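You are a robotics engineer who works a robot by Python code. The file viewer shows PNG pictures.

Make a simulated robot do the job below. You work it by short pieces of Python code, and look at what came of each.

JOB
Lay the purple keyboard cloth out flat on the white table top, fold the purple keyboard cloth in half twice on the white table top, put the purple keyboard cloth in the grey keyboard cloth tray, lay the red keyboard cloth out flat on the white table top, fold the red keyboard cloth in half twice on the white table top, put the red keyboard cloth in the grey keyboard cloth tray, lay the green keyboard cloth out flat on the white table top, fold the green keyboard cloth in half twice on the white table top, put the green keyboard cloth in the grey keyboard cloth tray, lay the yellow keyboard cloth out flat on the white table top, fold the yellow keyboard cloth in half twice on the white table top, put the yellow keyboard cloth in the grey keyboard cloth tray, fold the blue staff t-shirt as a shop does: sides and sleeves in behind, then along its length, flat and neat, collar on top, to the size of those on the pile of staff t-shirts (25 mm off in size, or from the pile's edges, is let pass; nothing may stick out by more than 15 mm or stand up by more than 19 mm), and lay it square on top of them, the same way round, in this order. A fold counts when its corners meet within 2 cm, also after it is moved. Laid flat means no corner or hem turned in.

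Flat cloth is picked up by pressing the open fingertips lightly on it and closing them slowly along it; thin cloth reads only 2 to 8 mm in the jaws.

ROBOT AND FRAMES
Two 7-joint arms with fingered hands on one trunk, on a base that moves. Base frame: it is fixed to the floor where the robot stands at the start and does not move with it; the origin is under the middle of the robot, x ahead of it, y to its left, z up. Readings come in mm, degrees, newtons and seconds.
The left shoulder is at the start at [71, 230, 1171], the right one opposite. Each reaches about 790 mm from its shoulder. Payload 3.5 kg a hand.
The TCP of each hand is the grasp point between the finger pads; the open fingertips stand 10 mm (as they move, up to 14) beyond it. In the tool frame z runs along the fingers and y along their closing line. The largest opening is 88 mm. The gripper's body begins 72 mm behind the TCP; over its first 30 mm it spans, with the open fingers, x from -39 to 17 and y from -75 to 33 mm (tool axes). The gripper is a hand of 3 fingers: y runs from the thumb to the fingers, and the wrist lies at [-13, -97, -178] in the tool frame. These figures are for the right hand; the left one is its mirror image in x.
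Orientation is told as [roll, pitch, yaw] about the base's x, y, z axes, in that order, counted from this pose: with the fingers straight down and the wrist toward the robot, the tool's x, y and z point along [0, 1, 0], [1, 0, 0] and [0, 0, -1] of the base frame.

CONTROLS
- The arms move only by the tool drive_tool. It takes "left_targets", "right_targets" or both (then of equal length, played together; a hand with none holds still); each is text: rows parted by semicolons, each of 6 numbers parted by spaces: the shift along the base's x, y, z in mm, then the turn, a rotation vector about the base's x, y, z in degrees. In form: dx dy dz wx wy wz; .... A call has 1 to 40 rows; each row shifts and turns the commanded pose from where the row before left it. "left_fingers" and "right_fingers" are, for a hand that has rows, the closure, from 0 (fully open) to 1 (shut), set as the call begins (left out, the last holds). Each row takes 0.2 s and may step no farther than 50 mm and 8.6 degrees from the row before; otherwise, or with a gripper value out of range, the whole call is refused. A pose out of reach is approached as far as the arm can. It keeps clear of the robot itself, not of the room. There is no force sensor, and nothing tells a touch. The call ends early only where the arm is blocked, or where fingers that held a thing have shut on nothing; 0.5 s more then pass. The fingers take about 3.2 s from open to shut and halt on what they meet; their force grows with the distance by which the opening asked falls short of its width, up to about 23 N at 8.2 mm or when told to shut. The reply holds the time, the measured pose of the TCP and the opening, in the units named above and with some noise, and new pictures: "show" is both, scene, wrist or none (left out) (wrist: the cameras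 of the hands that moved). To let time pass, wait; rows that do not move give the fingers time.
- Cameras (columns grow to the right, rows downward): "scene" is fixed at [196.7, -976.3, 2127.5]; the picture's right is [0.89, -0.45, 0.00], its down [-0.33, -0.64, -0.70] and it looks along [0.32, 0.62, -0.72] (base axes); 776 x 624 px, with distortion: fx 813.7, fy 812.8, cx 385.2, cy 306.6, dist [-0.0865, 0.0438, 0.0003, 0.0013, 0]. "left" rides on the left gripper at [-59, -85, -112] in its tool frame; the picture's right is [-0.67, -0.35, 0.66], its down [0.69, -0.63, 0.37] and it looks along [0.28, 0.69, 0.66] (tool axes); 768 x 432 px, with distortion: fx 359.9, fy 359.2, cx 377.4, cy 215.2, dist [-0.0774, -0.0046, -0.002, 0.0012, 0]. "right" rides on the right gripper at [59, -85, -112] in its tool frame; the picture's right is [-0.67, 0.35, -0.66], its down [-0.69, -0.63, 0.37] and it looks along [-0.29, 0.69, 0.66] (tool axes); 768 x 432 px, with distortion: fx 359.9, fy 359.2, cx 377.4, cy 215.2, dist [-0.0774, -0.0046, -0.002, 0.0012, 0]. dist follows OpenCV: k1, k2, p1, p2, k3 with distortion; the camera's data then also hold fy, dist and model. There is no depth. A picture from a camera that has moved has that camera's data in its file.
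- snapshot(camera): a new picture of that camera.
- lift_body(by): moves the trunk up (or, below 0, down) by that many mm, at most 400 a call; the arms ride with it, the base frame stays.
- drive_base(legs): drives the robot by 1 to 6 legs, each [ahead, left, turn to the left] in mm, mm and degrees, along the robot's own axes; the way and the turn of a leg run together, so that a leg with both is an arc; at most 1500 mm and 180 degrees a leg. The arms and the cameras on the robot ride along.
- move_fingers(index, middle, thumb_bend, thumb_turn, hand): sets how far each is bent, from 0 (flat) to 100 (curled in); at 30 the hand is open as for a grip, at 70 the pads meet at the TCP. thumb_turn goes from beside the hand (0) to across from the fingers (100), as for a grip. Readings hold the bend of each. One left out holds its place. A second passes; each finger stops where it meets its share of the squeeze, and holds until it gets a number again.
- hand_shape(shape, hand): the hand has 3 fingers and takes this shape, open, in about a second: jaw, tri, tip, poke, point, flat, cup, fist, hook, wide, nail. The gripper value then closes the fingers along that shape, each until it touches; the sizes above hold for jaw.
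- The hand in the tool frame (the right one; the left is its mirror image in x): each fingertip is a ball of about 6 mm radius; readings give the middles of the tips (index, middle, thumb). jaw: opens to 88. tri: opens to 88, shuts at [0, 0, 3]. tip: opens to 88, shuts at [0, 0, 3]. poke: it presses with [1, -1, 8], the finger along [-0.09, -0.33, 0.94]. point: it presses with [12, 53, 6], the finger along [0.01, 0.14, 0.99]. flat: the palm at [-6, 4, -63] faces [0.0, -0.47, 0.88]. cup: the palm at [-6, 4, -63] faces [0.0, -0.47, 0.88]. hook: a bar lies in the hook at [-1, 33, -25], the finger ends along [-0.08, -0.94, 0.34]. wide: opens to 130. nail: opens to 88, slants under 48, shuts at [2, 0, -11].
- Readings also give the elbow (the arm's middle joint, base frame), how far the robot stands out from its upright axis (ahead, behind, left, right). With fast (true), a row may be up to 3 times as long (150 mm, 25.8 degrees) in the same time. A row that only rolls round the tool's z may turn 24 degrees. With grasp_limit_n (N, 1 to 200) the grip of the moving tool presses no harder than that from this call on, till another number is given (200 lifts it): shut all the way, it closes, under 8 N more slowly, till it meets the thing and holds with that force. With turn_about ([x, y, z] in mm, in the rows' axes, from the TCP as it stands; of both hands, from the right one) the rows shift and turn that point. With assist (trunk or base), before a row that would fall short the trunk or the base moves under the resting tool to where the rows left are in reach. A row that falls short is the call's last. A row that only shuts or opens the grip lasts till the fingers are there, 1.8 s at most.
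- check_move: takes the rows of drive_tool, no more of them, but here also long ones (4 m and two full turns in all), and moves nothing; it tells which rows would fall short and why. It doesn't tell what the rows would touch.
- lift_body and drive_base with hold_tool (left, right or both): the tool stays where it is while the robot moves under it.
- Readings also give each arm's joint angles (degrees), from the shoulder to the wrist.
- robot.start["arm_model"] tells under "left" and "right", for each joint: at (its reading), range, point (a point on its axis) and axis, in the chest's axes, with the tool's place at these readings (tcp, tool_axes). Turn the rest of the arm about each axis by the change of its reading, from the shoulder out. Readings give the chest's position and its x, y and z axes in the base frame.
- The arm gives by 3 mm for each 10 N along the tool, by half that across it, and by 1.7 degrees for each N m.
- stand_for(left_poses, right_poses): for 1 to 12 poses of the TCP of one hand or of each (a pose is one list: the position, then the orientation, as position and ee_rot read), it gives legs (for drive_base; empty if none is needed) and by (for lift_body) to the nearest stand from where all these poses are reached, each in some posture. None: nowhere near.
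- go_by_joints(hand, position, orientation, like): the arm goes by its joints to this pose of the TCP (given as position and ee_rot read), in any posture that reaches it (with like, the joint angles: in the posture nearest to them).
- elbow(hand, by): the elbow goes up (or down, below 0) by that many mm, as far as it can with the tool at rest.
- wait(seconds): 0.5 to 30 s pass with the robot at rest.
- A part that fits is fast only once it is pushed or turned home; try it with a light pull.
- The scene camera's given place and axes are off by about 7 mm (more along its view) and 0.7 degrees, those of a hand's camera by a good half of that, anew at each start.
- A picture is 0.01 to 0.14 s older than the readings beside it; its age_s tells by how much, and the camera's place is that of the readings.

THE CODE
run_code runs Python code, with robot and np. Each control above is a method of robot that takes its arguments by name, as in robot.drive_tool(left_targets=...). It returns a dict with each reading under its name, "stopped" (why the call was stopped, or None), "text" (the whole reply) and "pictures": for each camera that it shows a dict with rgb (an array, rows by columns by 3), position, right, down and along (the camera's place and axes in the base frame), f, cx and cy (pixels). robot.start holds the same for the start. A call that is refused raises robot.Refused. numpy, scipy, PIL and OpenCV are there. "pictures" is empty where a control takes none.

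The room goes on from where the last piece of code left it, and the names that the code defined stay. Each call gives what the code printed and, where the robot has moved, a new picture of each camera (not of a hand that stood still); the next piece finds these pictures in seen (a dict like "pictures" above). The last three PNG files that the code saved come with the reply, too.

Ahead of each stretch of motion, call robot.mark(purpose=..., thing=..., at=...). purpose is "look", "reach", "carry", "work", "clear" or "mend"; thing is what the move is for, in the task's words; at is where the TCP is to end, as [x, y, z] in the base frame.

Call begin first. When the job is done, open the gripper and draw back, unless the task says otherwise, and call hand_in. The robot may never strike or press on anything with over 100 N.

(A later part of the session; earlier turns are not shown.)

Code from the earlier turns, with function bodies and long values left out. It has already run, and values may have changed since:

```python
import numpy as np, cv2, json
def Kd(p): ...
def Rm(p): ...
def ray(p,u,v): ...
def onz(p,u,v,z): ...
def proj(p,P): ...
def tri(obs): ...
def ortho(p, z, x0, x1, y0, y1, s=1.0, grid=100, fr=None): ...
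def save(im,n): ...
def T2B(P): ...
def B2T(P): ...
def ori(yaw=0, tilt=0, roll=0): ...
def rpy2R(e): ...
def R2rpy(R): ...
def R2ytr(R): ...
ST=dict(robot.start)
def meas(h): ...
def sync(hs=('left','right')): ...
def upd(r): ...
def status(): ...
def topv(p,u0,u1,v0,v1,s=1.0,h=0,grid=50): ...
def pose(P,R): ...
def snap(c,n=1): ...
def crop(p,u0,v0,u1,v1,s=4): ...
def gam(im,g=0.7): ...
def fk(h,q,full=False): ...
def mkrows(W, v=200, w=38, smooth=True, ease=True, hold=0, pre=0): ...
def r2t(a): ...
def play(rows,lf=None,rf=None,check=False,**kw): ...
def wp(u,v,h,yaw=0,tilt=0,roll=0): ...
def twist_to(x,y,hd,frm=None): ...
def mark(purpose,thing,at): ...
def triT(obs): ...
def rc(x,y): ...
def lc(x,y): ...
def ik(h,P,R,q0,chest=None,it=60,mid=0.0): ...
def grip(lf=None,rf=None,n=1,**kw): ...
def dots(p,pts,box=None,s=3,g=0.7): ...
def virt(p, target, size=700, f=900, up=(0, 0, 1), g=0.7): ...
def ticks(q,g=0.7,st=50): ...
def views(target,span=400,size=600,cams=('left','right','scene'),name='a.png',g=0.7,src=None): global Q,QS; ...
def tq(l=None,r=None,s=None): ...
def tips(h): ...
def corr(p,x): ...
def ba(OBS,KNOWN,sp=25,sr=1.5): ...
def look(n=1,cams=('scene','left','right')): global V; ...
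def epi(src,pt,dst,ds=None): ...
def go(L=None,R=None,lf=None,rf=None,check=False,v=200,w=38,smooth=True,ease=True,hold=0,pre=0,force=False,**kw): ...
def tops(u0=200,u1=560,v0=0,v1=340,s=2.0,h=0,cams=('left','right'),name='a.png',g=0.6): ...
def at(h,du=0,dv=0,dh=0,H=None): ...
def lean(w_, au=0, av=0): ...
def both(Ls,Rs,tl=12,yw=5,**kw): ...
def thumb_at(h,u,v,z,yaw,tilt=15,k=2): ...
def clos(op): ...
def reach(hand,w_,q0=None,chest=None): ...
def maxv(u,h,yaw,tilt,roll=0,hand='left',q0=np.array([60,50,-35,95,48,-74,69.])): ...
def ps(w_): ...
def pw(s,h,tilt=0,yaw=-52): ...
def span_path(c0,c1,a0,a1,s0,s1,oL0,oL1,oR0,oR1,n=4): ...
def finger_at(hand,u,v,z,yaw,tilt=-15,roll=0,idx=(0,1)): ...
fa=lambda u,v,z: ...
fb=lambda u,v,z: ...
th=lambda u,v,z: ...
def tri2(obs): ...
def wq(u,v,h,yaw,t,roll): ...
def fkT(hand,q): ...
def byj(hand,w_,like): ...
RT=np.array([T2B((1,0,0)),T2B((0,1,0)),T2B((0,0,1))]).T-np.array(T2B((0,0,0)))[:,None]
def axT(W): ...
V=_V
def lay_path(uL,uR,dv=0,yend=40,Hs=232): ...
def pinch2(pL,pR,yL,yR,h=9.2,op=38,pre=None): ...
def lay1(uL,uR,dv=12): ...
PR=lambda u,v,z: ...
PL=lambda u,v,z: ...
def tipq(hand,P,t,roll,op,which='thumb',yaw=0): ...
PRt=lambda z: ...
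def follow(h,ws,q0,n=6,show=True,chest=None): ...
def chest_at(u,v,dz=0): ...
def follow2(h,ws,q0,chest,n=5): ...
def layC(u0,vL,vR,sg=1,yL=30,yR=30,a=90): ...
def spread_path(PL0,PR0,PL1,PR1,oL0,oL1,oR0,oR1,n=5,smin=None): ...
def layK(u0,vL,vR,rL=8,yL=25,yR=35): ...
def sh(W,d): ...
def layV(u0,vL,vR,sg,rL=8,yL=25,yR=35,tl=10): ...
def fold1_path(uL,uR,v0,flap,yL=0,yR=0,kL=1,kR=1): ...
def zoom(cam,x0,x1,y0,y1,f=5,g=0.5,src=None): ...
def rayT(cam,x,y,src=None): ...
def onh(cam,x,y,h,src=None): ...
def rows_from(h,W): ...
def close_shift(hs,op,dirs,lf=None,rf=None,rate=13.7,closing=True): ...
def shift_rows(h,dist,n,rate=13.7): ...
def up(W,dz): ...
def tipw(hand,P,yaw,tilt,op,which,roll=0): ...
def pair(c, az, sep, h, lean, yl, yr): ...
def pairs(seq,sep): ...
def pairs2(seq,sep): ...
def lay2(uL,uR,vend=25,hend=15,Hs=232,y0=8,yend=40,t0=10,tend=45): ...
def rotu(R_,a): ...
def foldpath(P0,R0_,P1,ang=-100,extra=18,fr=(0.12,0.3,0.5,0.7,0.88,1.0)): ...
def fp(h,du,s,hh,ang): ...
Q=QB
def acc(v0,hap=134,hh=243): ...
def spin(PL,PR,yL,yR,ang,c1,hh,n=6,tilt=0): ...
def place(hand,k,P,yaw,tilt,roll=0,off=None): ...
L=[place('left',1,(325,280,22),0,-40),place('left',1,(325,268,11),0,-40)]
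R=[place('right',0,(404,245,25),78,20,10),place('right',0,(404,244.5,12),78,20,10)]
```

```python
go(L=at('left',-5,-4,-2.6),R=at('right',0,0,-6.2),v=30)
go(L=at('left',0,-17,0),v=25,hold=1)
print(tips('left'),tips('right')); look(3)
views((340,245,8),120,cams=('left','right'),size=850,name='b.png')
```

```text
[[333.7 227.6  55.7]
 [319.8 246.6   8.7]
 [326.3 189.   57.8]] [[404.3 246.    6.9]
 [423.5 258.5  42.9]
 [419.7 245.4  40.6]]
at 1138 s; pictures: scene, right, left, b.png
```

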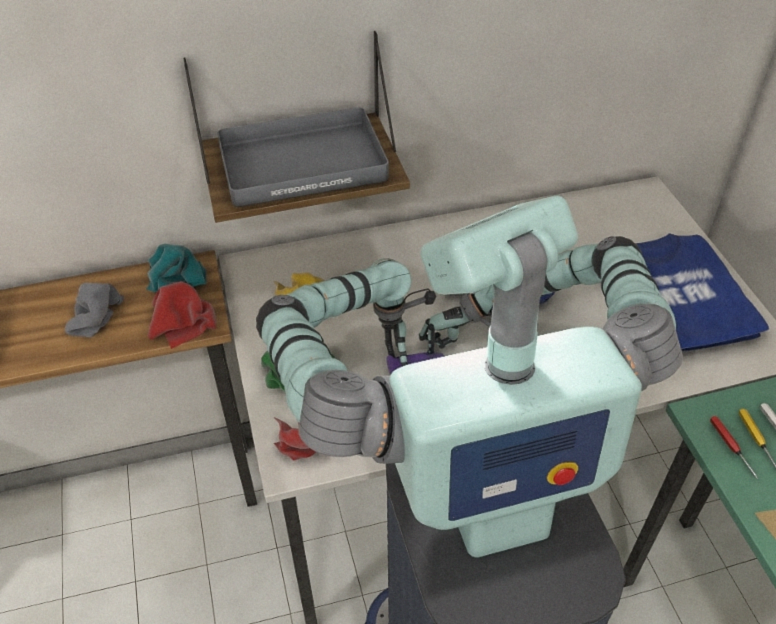

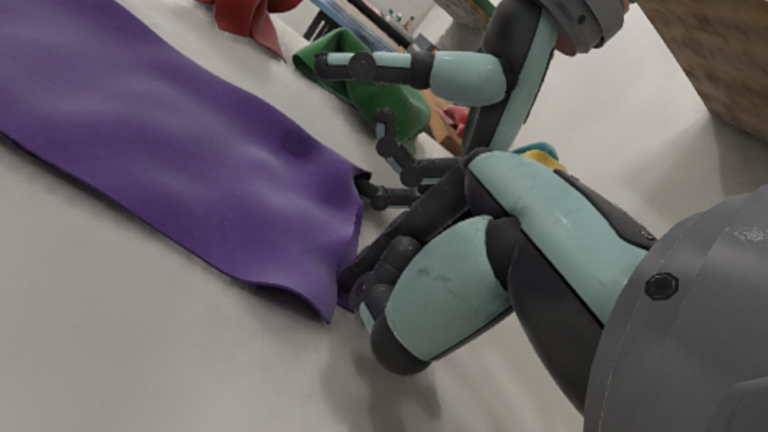

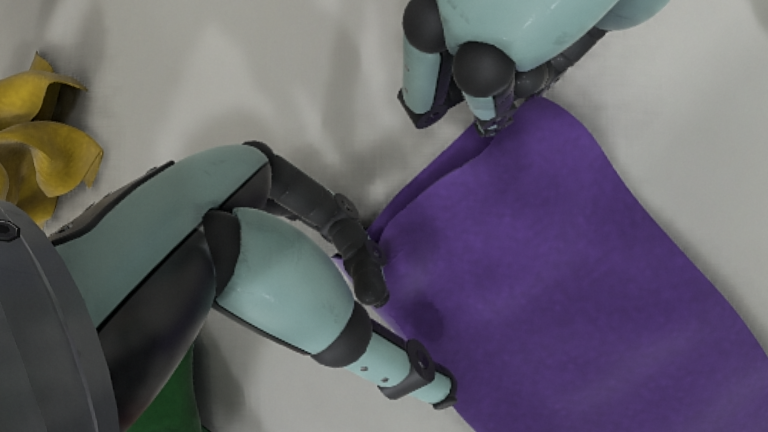

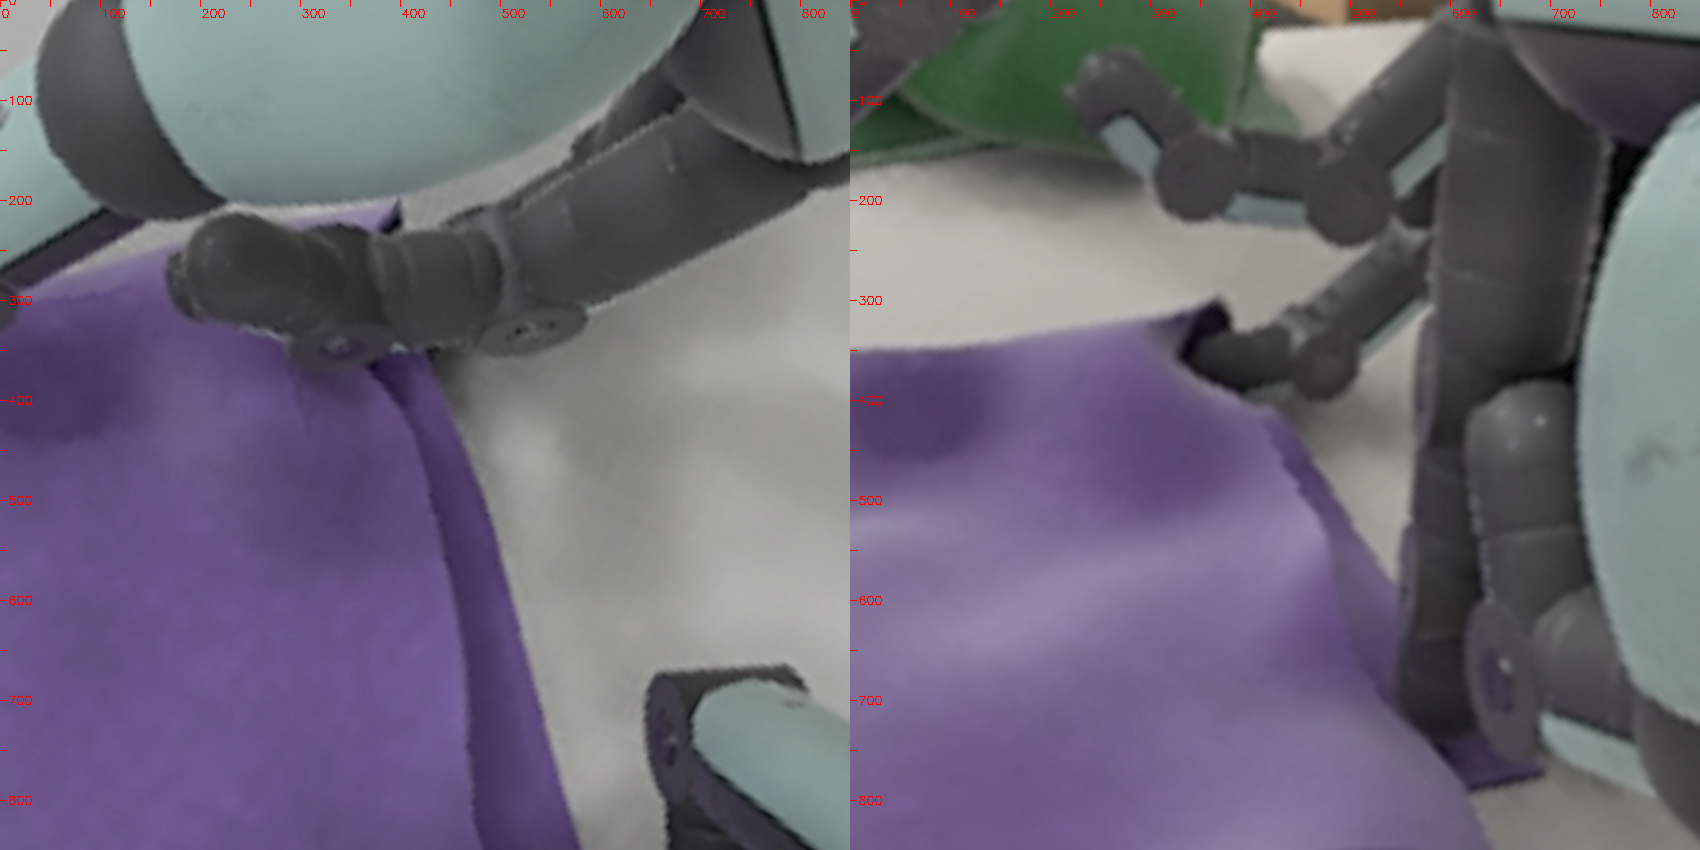

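```python
tops(270,460,170,300,4.0,h=4)
print(tq(l=(400,203),r=(368,298)), tq(l=(372,368),r=(345,372)), tq(l=(425,352),r=(420,410)))
views((322,245,10),50,cams=('left','right'),size=800,name='b.png',g=0.5)
```

```text
(array([308.9, 248.3,  15.8]), [1.9, 1.9]) (array([331. , 238. ,  13.4]), [1.9, 1.9]) (array([328.3, 248.3,   4.7]), [0.1, 0.1])
at 1138 s; pictures: a.png, b.png
```

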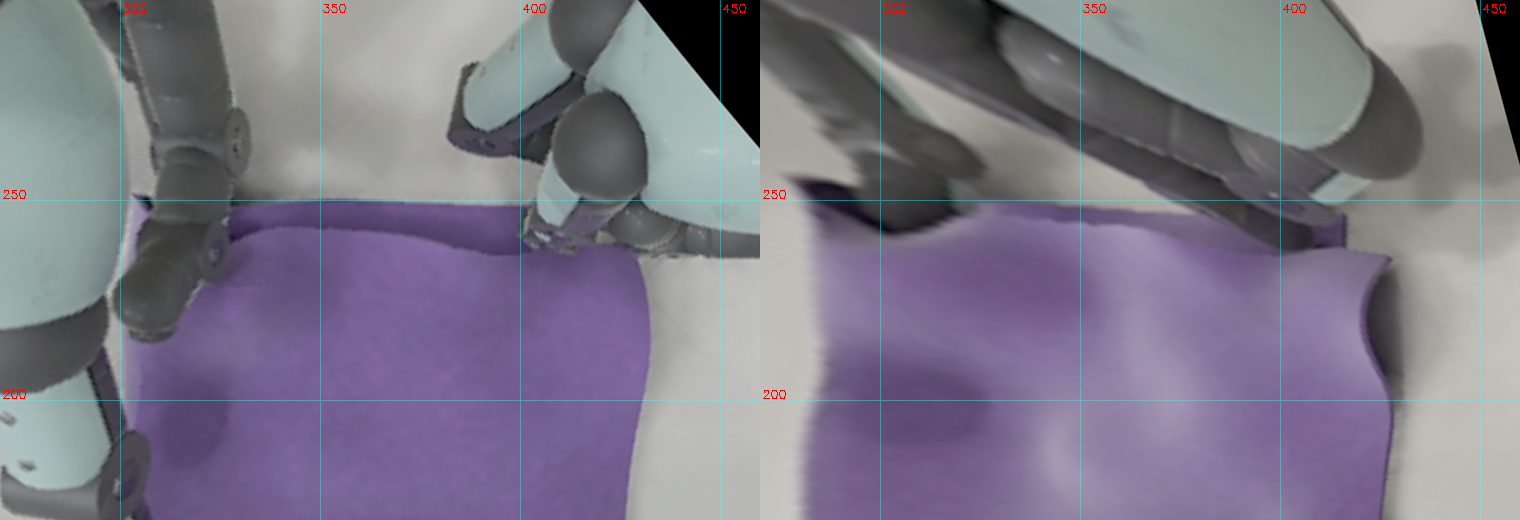

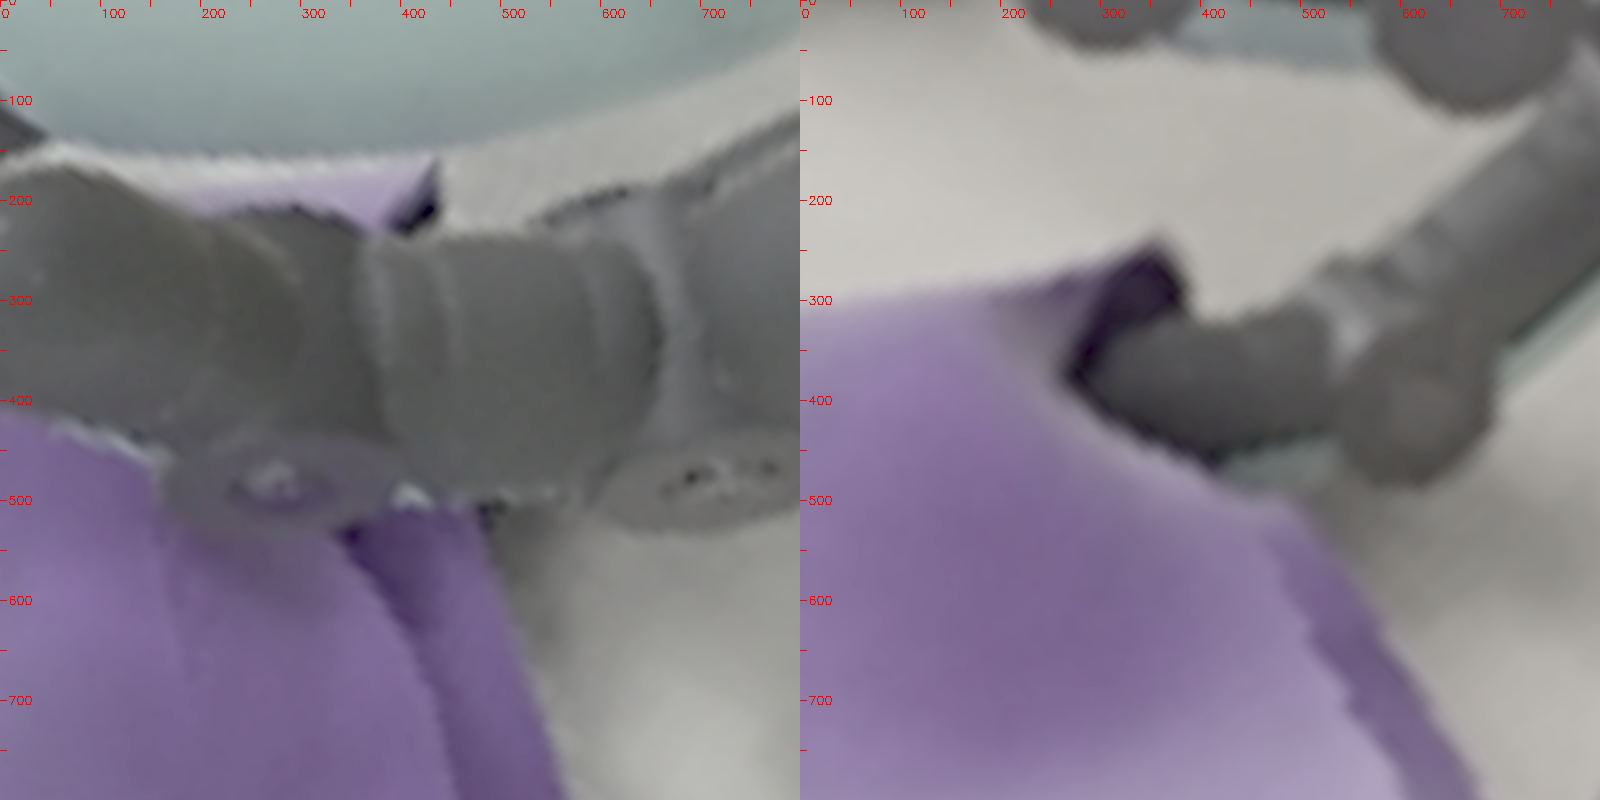

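```python
go(L=[at('left',-2,-6,0.5),at('left',-14,-8,0.5)],v=20,hold=1)
print(tips('left'),tips('right')); look(3)
tops(270,460,170,300,4.0,h=4)
views((340,240,8),140,cams=('left','right'),size=850,name='b.png')
```

```text
[[320.1 219.1  56. ]
 [306.3 238.1   9. ]
 [312.7 180.6  58.2]] [[402.3 245.2   6.7]
 [423.4 258.5  42.9]
 [418.5 245.4  41.2]]
at 1139 s; pictures: scene, left, a.png, b.png
```

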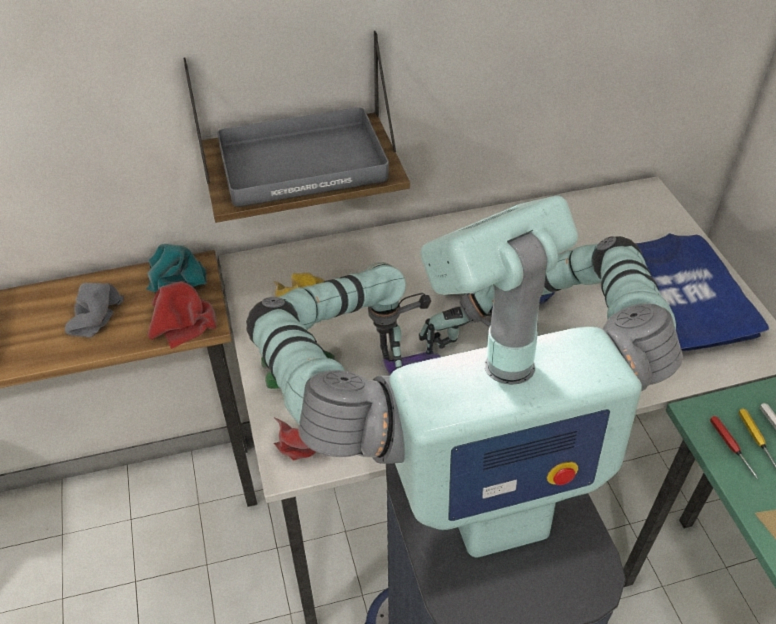

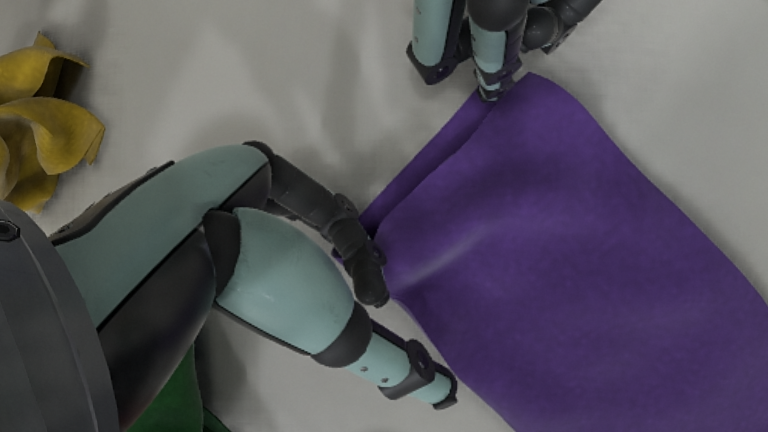

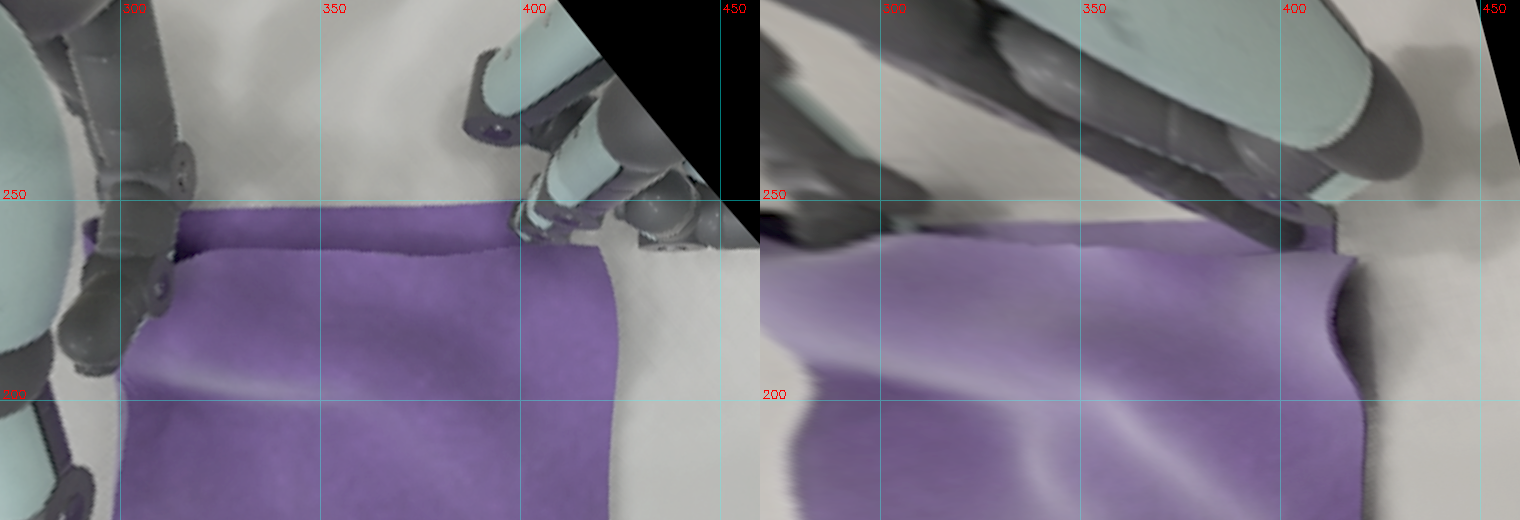

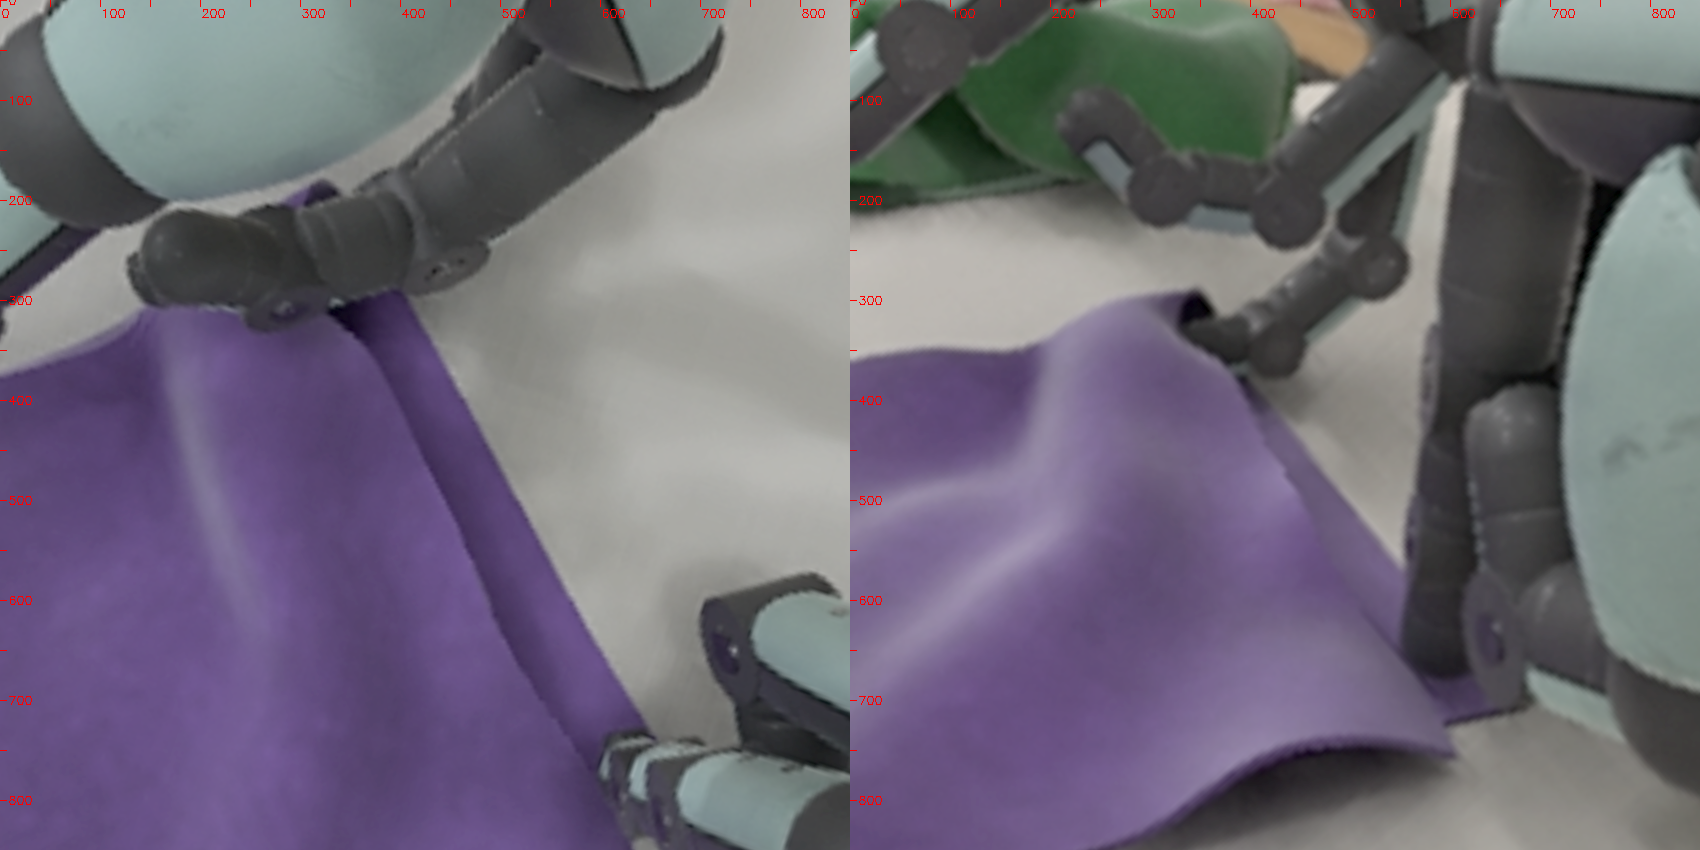

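```python
go(L=[at('left',-3,1,0.5),at('left',-3,14,1.5),at('left',-1,32,6)],v=25,hold=1)
print(tips('left'),tips('right')); look(3)
tops(270,460,170,300,4.0,h=4)
views((350,240,8),160,cams=('left','right'),size=850,name='b.png')
```

```text
[[318.7 251.2  61.9]
 [304.4 269.2  14.9]
 [311.4 212.7  64.1]] [[404.7 245.4   6.8]
 [423.6 258.5  42.9]
 [419.6 246.3  41.3]]
at 1142 s; pictures: scene, left, a.png, b.png
```

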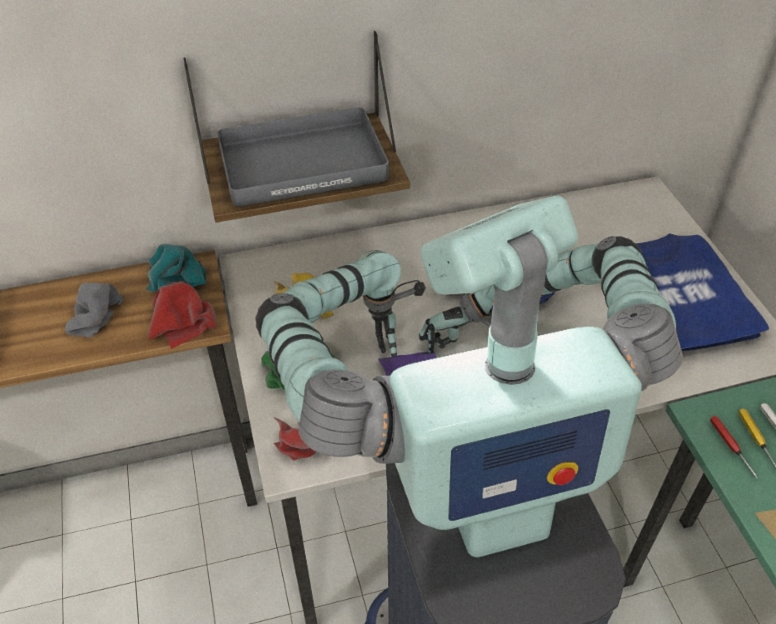

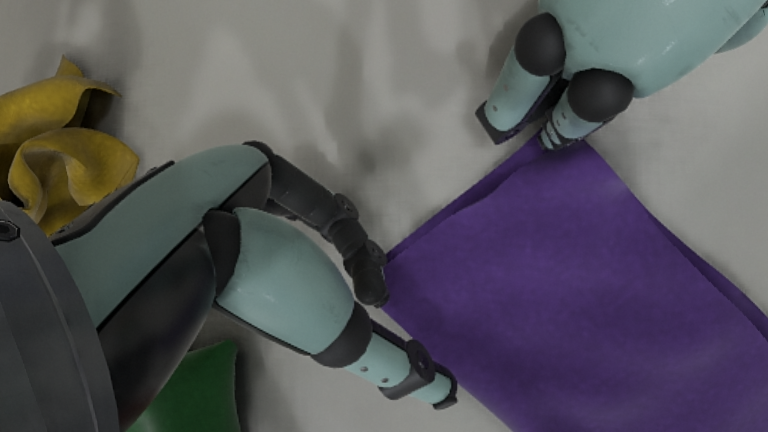

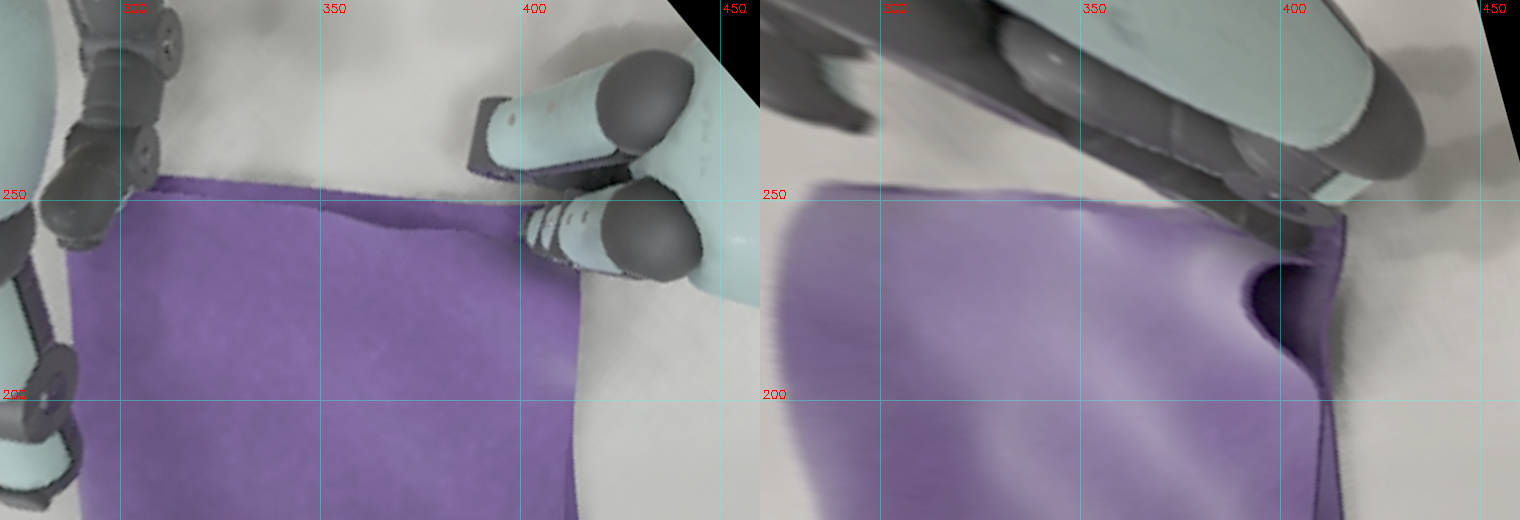

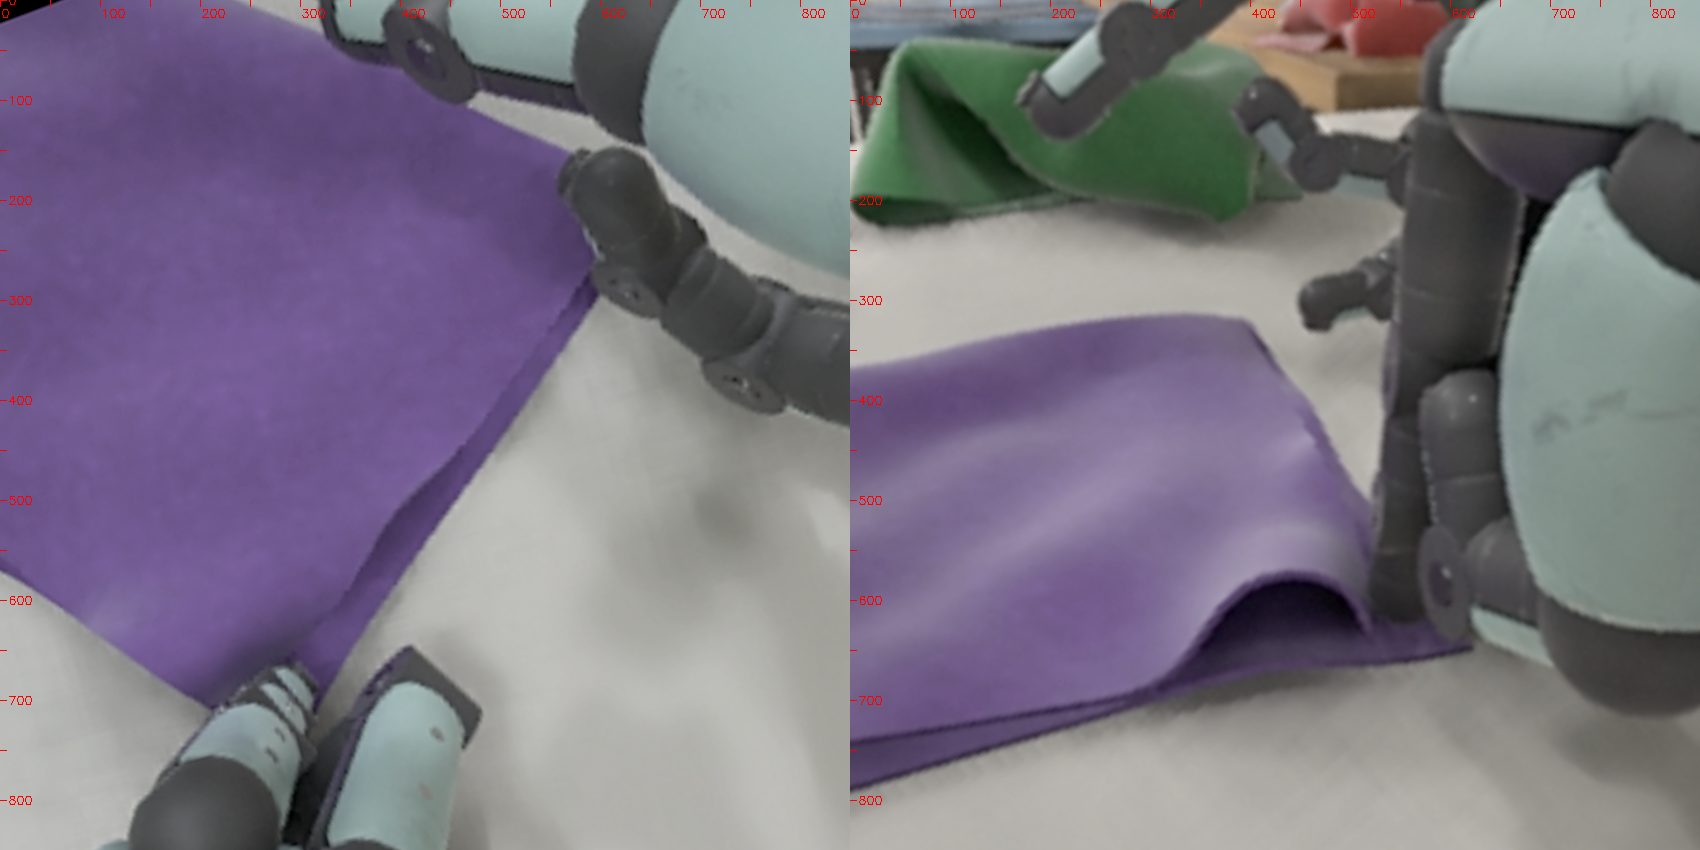

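```python
mark('clear','purple keyboard cloth',(440,240,55))
go(L=[at('left',0,2,8),at('left',0,0,35)],R=[at('right',0,1,14),at('right',25,0,45)],v=[35,90],hold=1)
look(3)
tops(260,460,120,300,3.5,h=4)
views((400,230,8),100,cams=('left','right'),size=800,name='b.png')
```

```text
at 1143 s; pictures: scene, right, left, a.png, b.png
```

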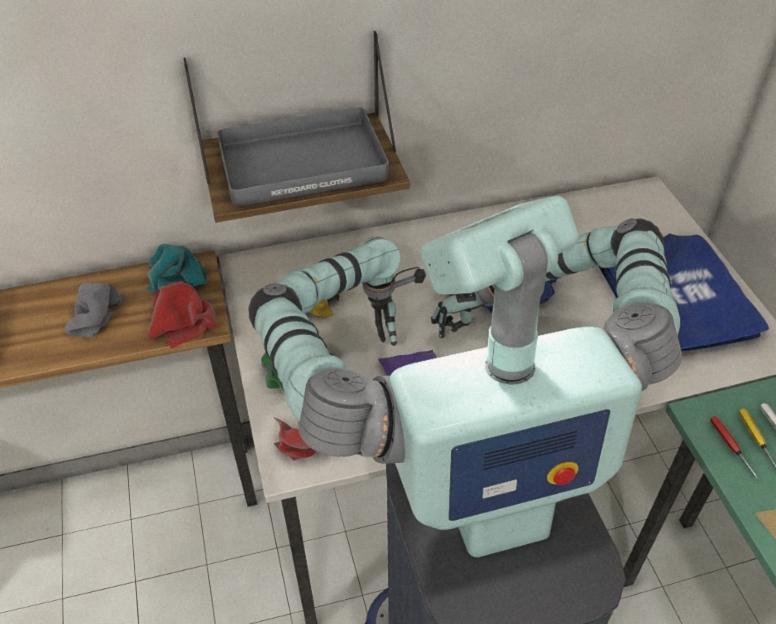

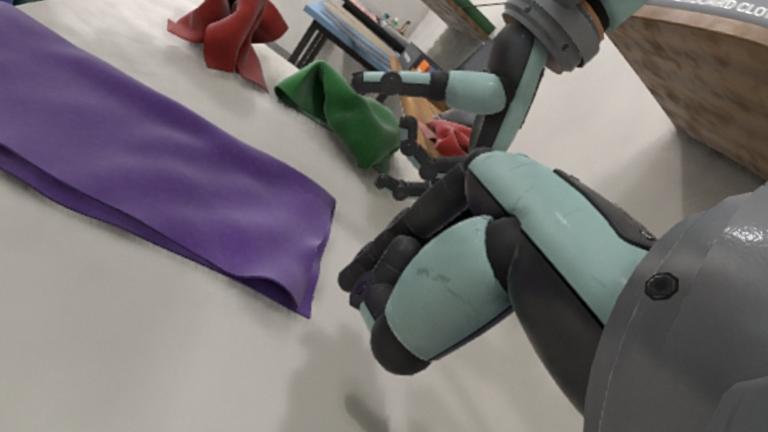

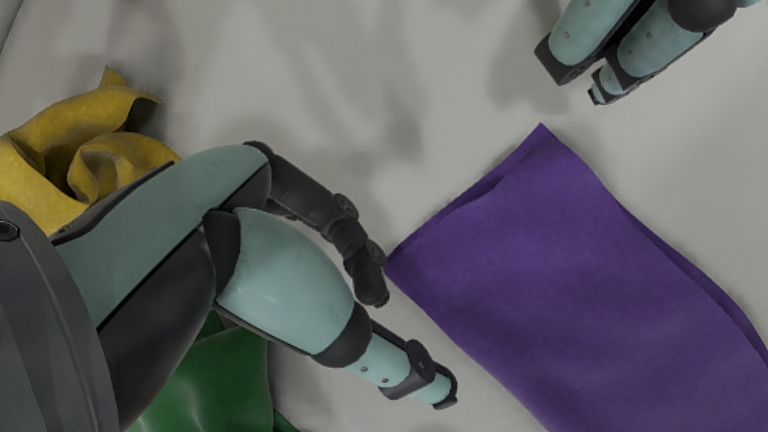

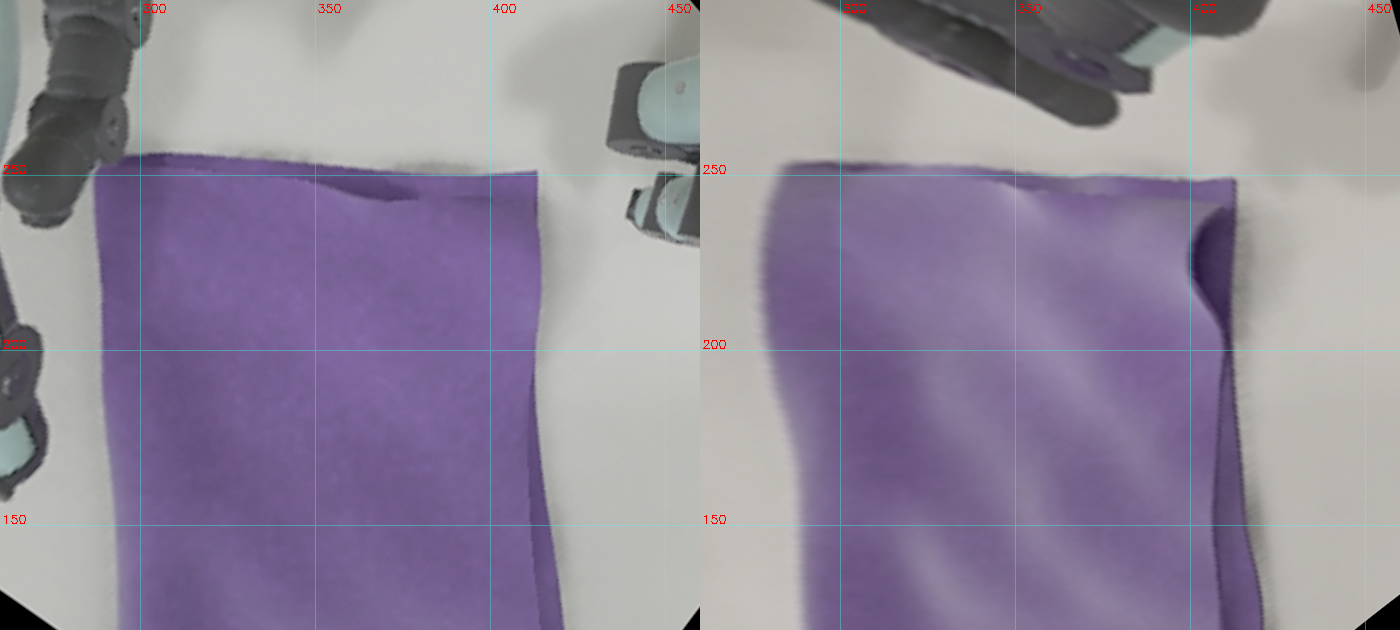

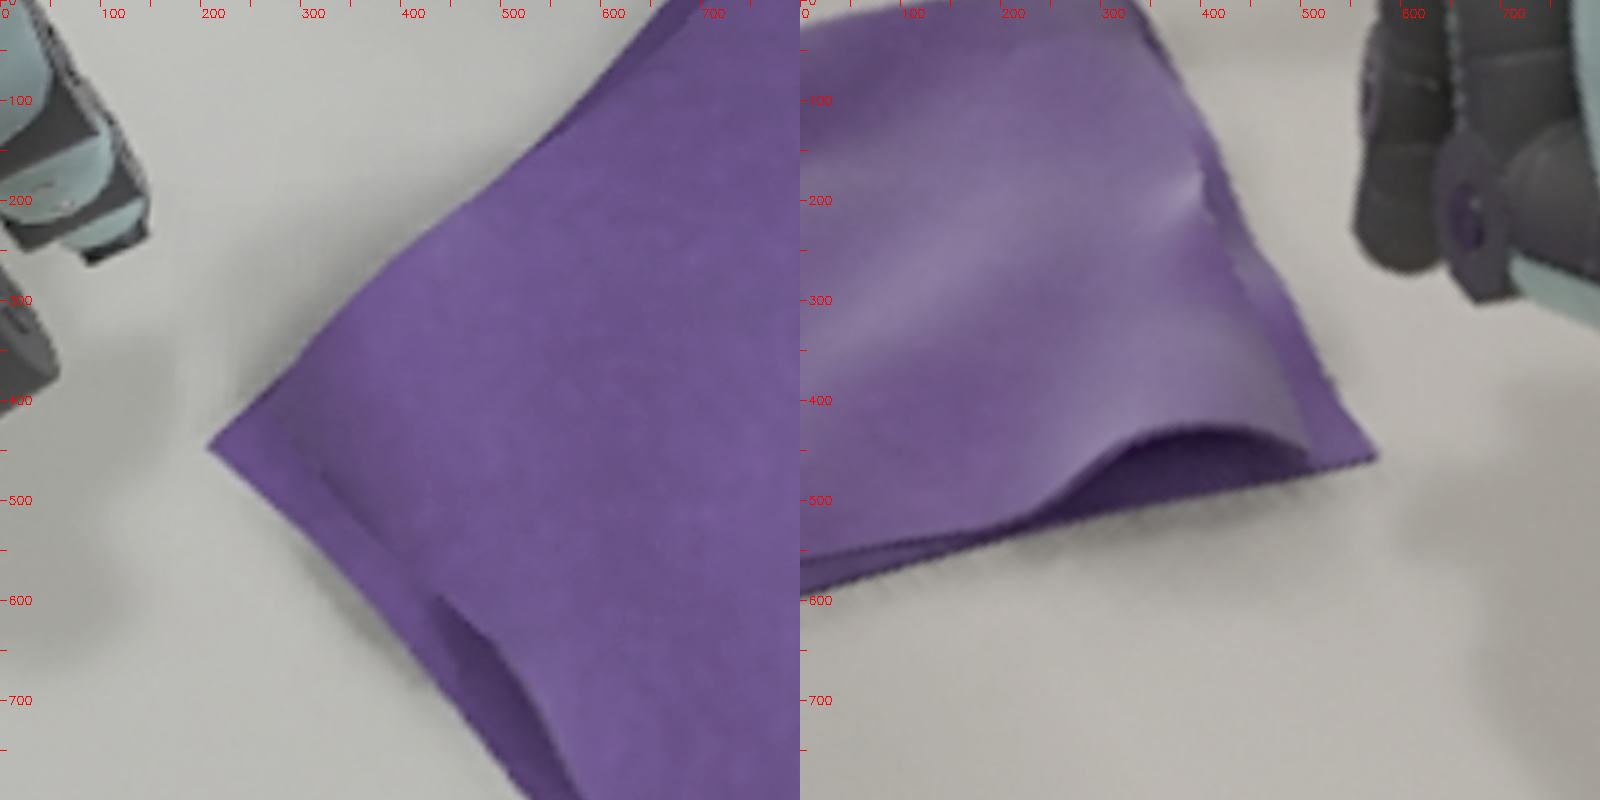

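```python
mark('reach','purple keyboard cloth',(322,-23,5))
r=upd(robot.hand_shape(shape='jaw',hand='right'))
go(L=wp(290,200,95,-8,-10,0),R=wp(450,190,90,65,22,0),lf=clos(50),rf=clos(50),v=150)
r=upd(robot.drive_base(legs=[[-110,0,0]])); sync()
L=[wp(275,10,75,-25,35,0),wp(262,-24,35,-40,56,0),wp(262,-24,6,-40,60,0)]
R=[wp(462,10,75,50,40,0),wp(468,-24,35,40,56,0),wp(468,-24,6,40,60,0)]
if go(L=L,R=R,check=True): go(L=L,R=R,v=[150,100,60],hold=1)
status(); look(2); views((365,-35,3),170,cams=('left','right'),size=850)
```

```text
12 rows: every row is in reach
left T [261.8 -24.2   6.3] ytr [-39.6  60.2  -0.3] open 48.3 err [-0.2 -0.2  0.3] elbow [ -63.4 -131.7  227. ] q [  40.   46. -114.  101.  -66.  -92.  165.]
right T [467.4 -23.9   6.9] ytr [40.  59.9 -0.2] open 50.8 err [-0.6  0.1  0.9] elbow [ 676.9 -418.4  144. ] q [-22.  18. -20. 100. -44.  42.  27.]
t 1151.0 base [ 357.4 -332.3] -0.2 chest [ 357.5 -336.5  413.2] bow 5.3 [-269.0, 185.0] stopped None
at 1151 s; pictures: scene, right, left, a.png
```

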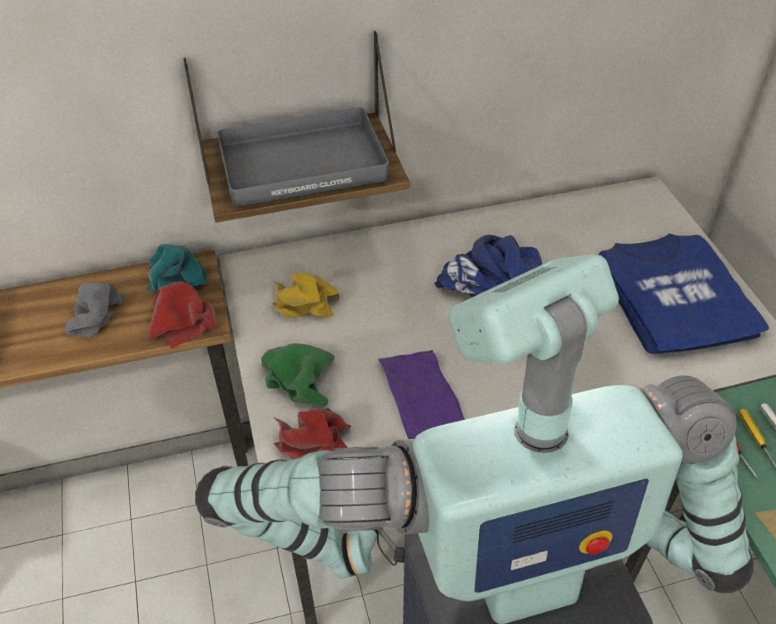

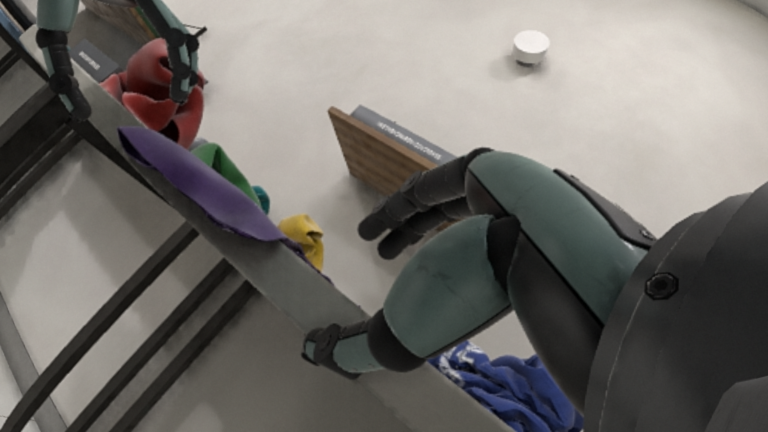

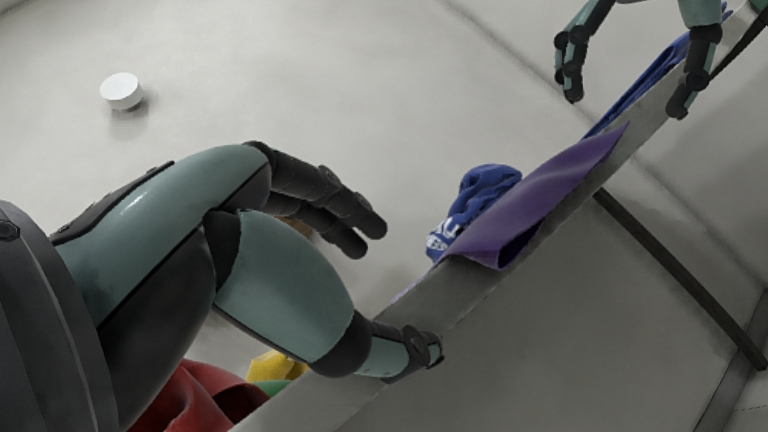

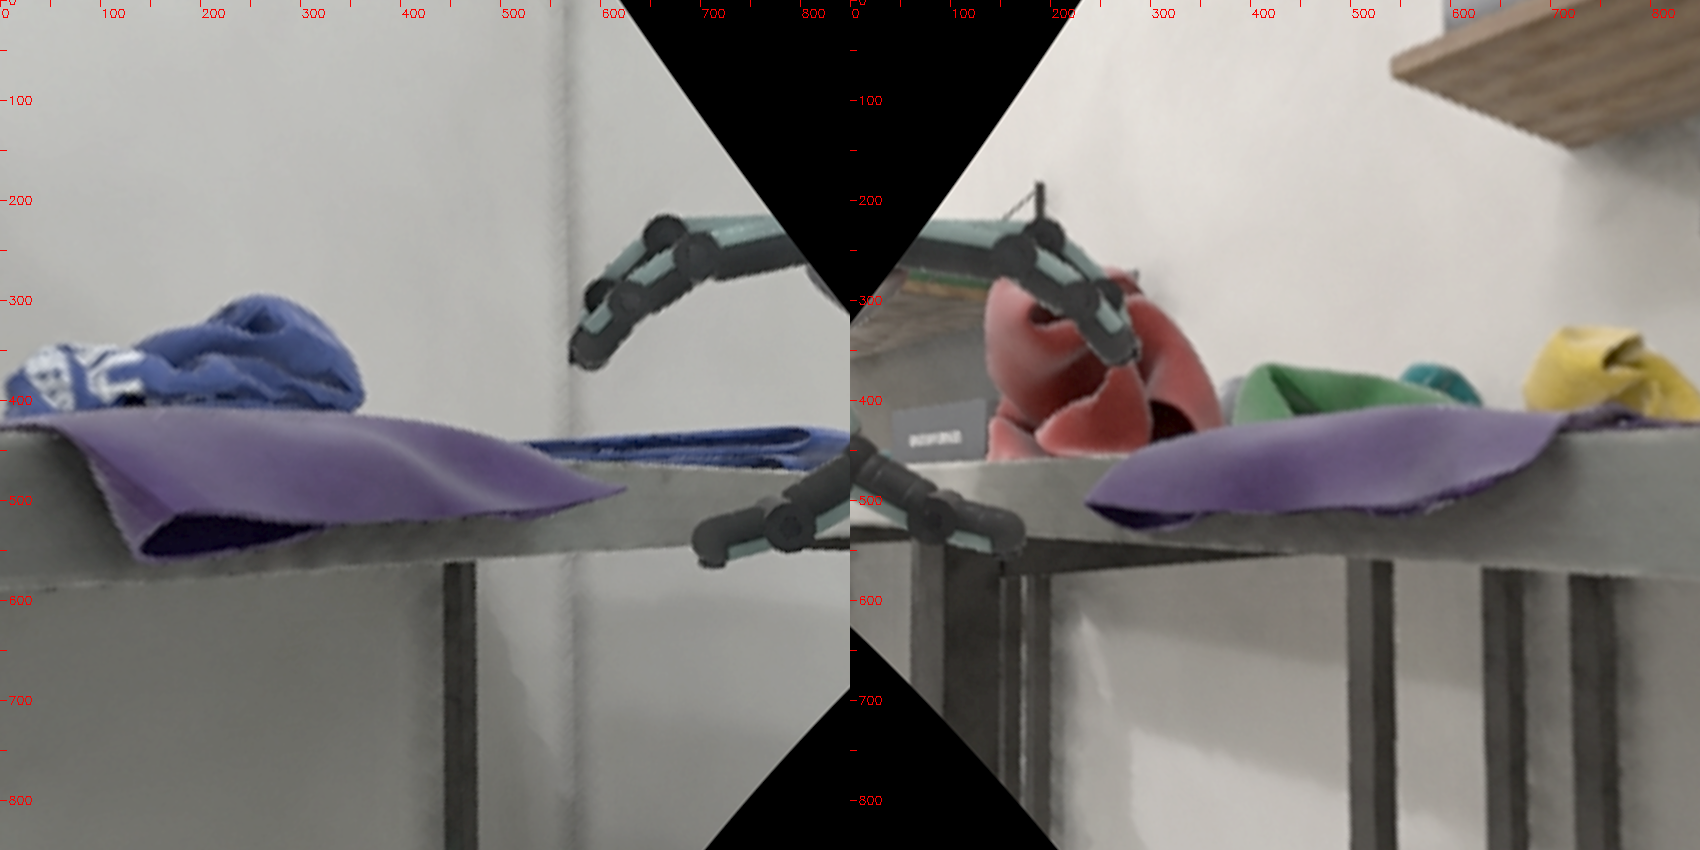

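```python
print('crease',tq(l=(138,557),r=(236,505)))
print('mid',tq(l=(330,522),r=(360,513)), tq(l=(480,517),r=(500,510)))
print('corner',tq(l=(627,489),r=(600,505)))
look(4); views((415,-38,-12),60,cams=('left','right'),size=850,g=0.5)
```

```text
crease (array([299.1, -37.8, -17.2]), [3.2, 3.2])
mid (array([341.7, -32.9, -15.5]), [0.4, 0.4]) (array([383.9, -33.3, -14.6]), [1.0, 1.0])
corner (array([418.5, -48.1, -10.7]), [1.2, 1.2])
at 1151 s; pictures: a.png
```

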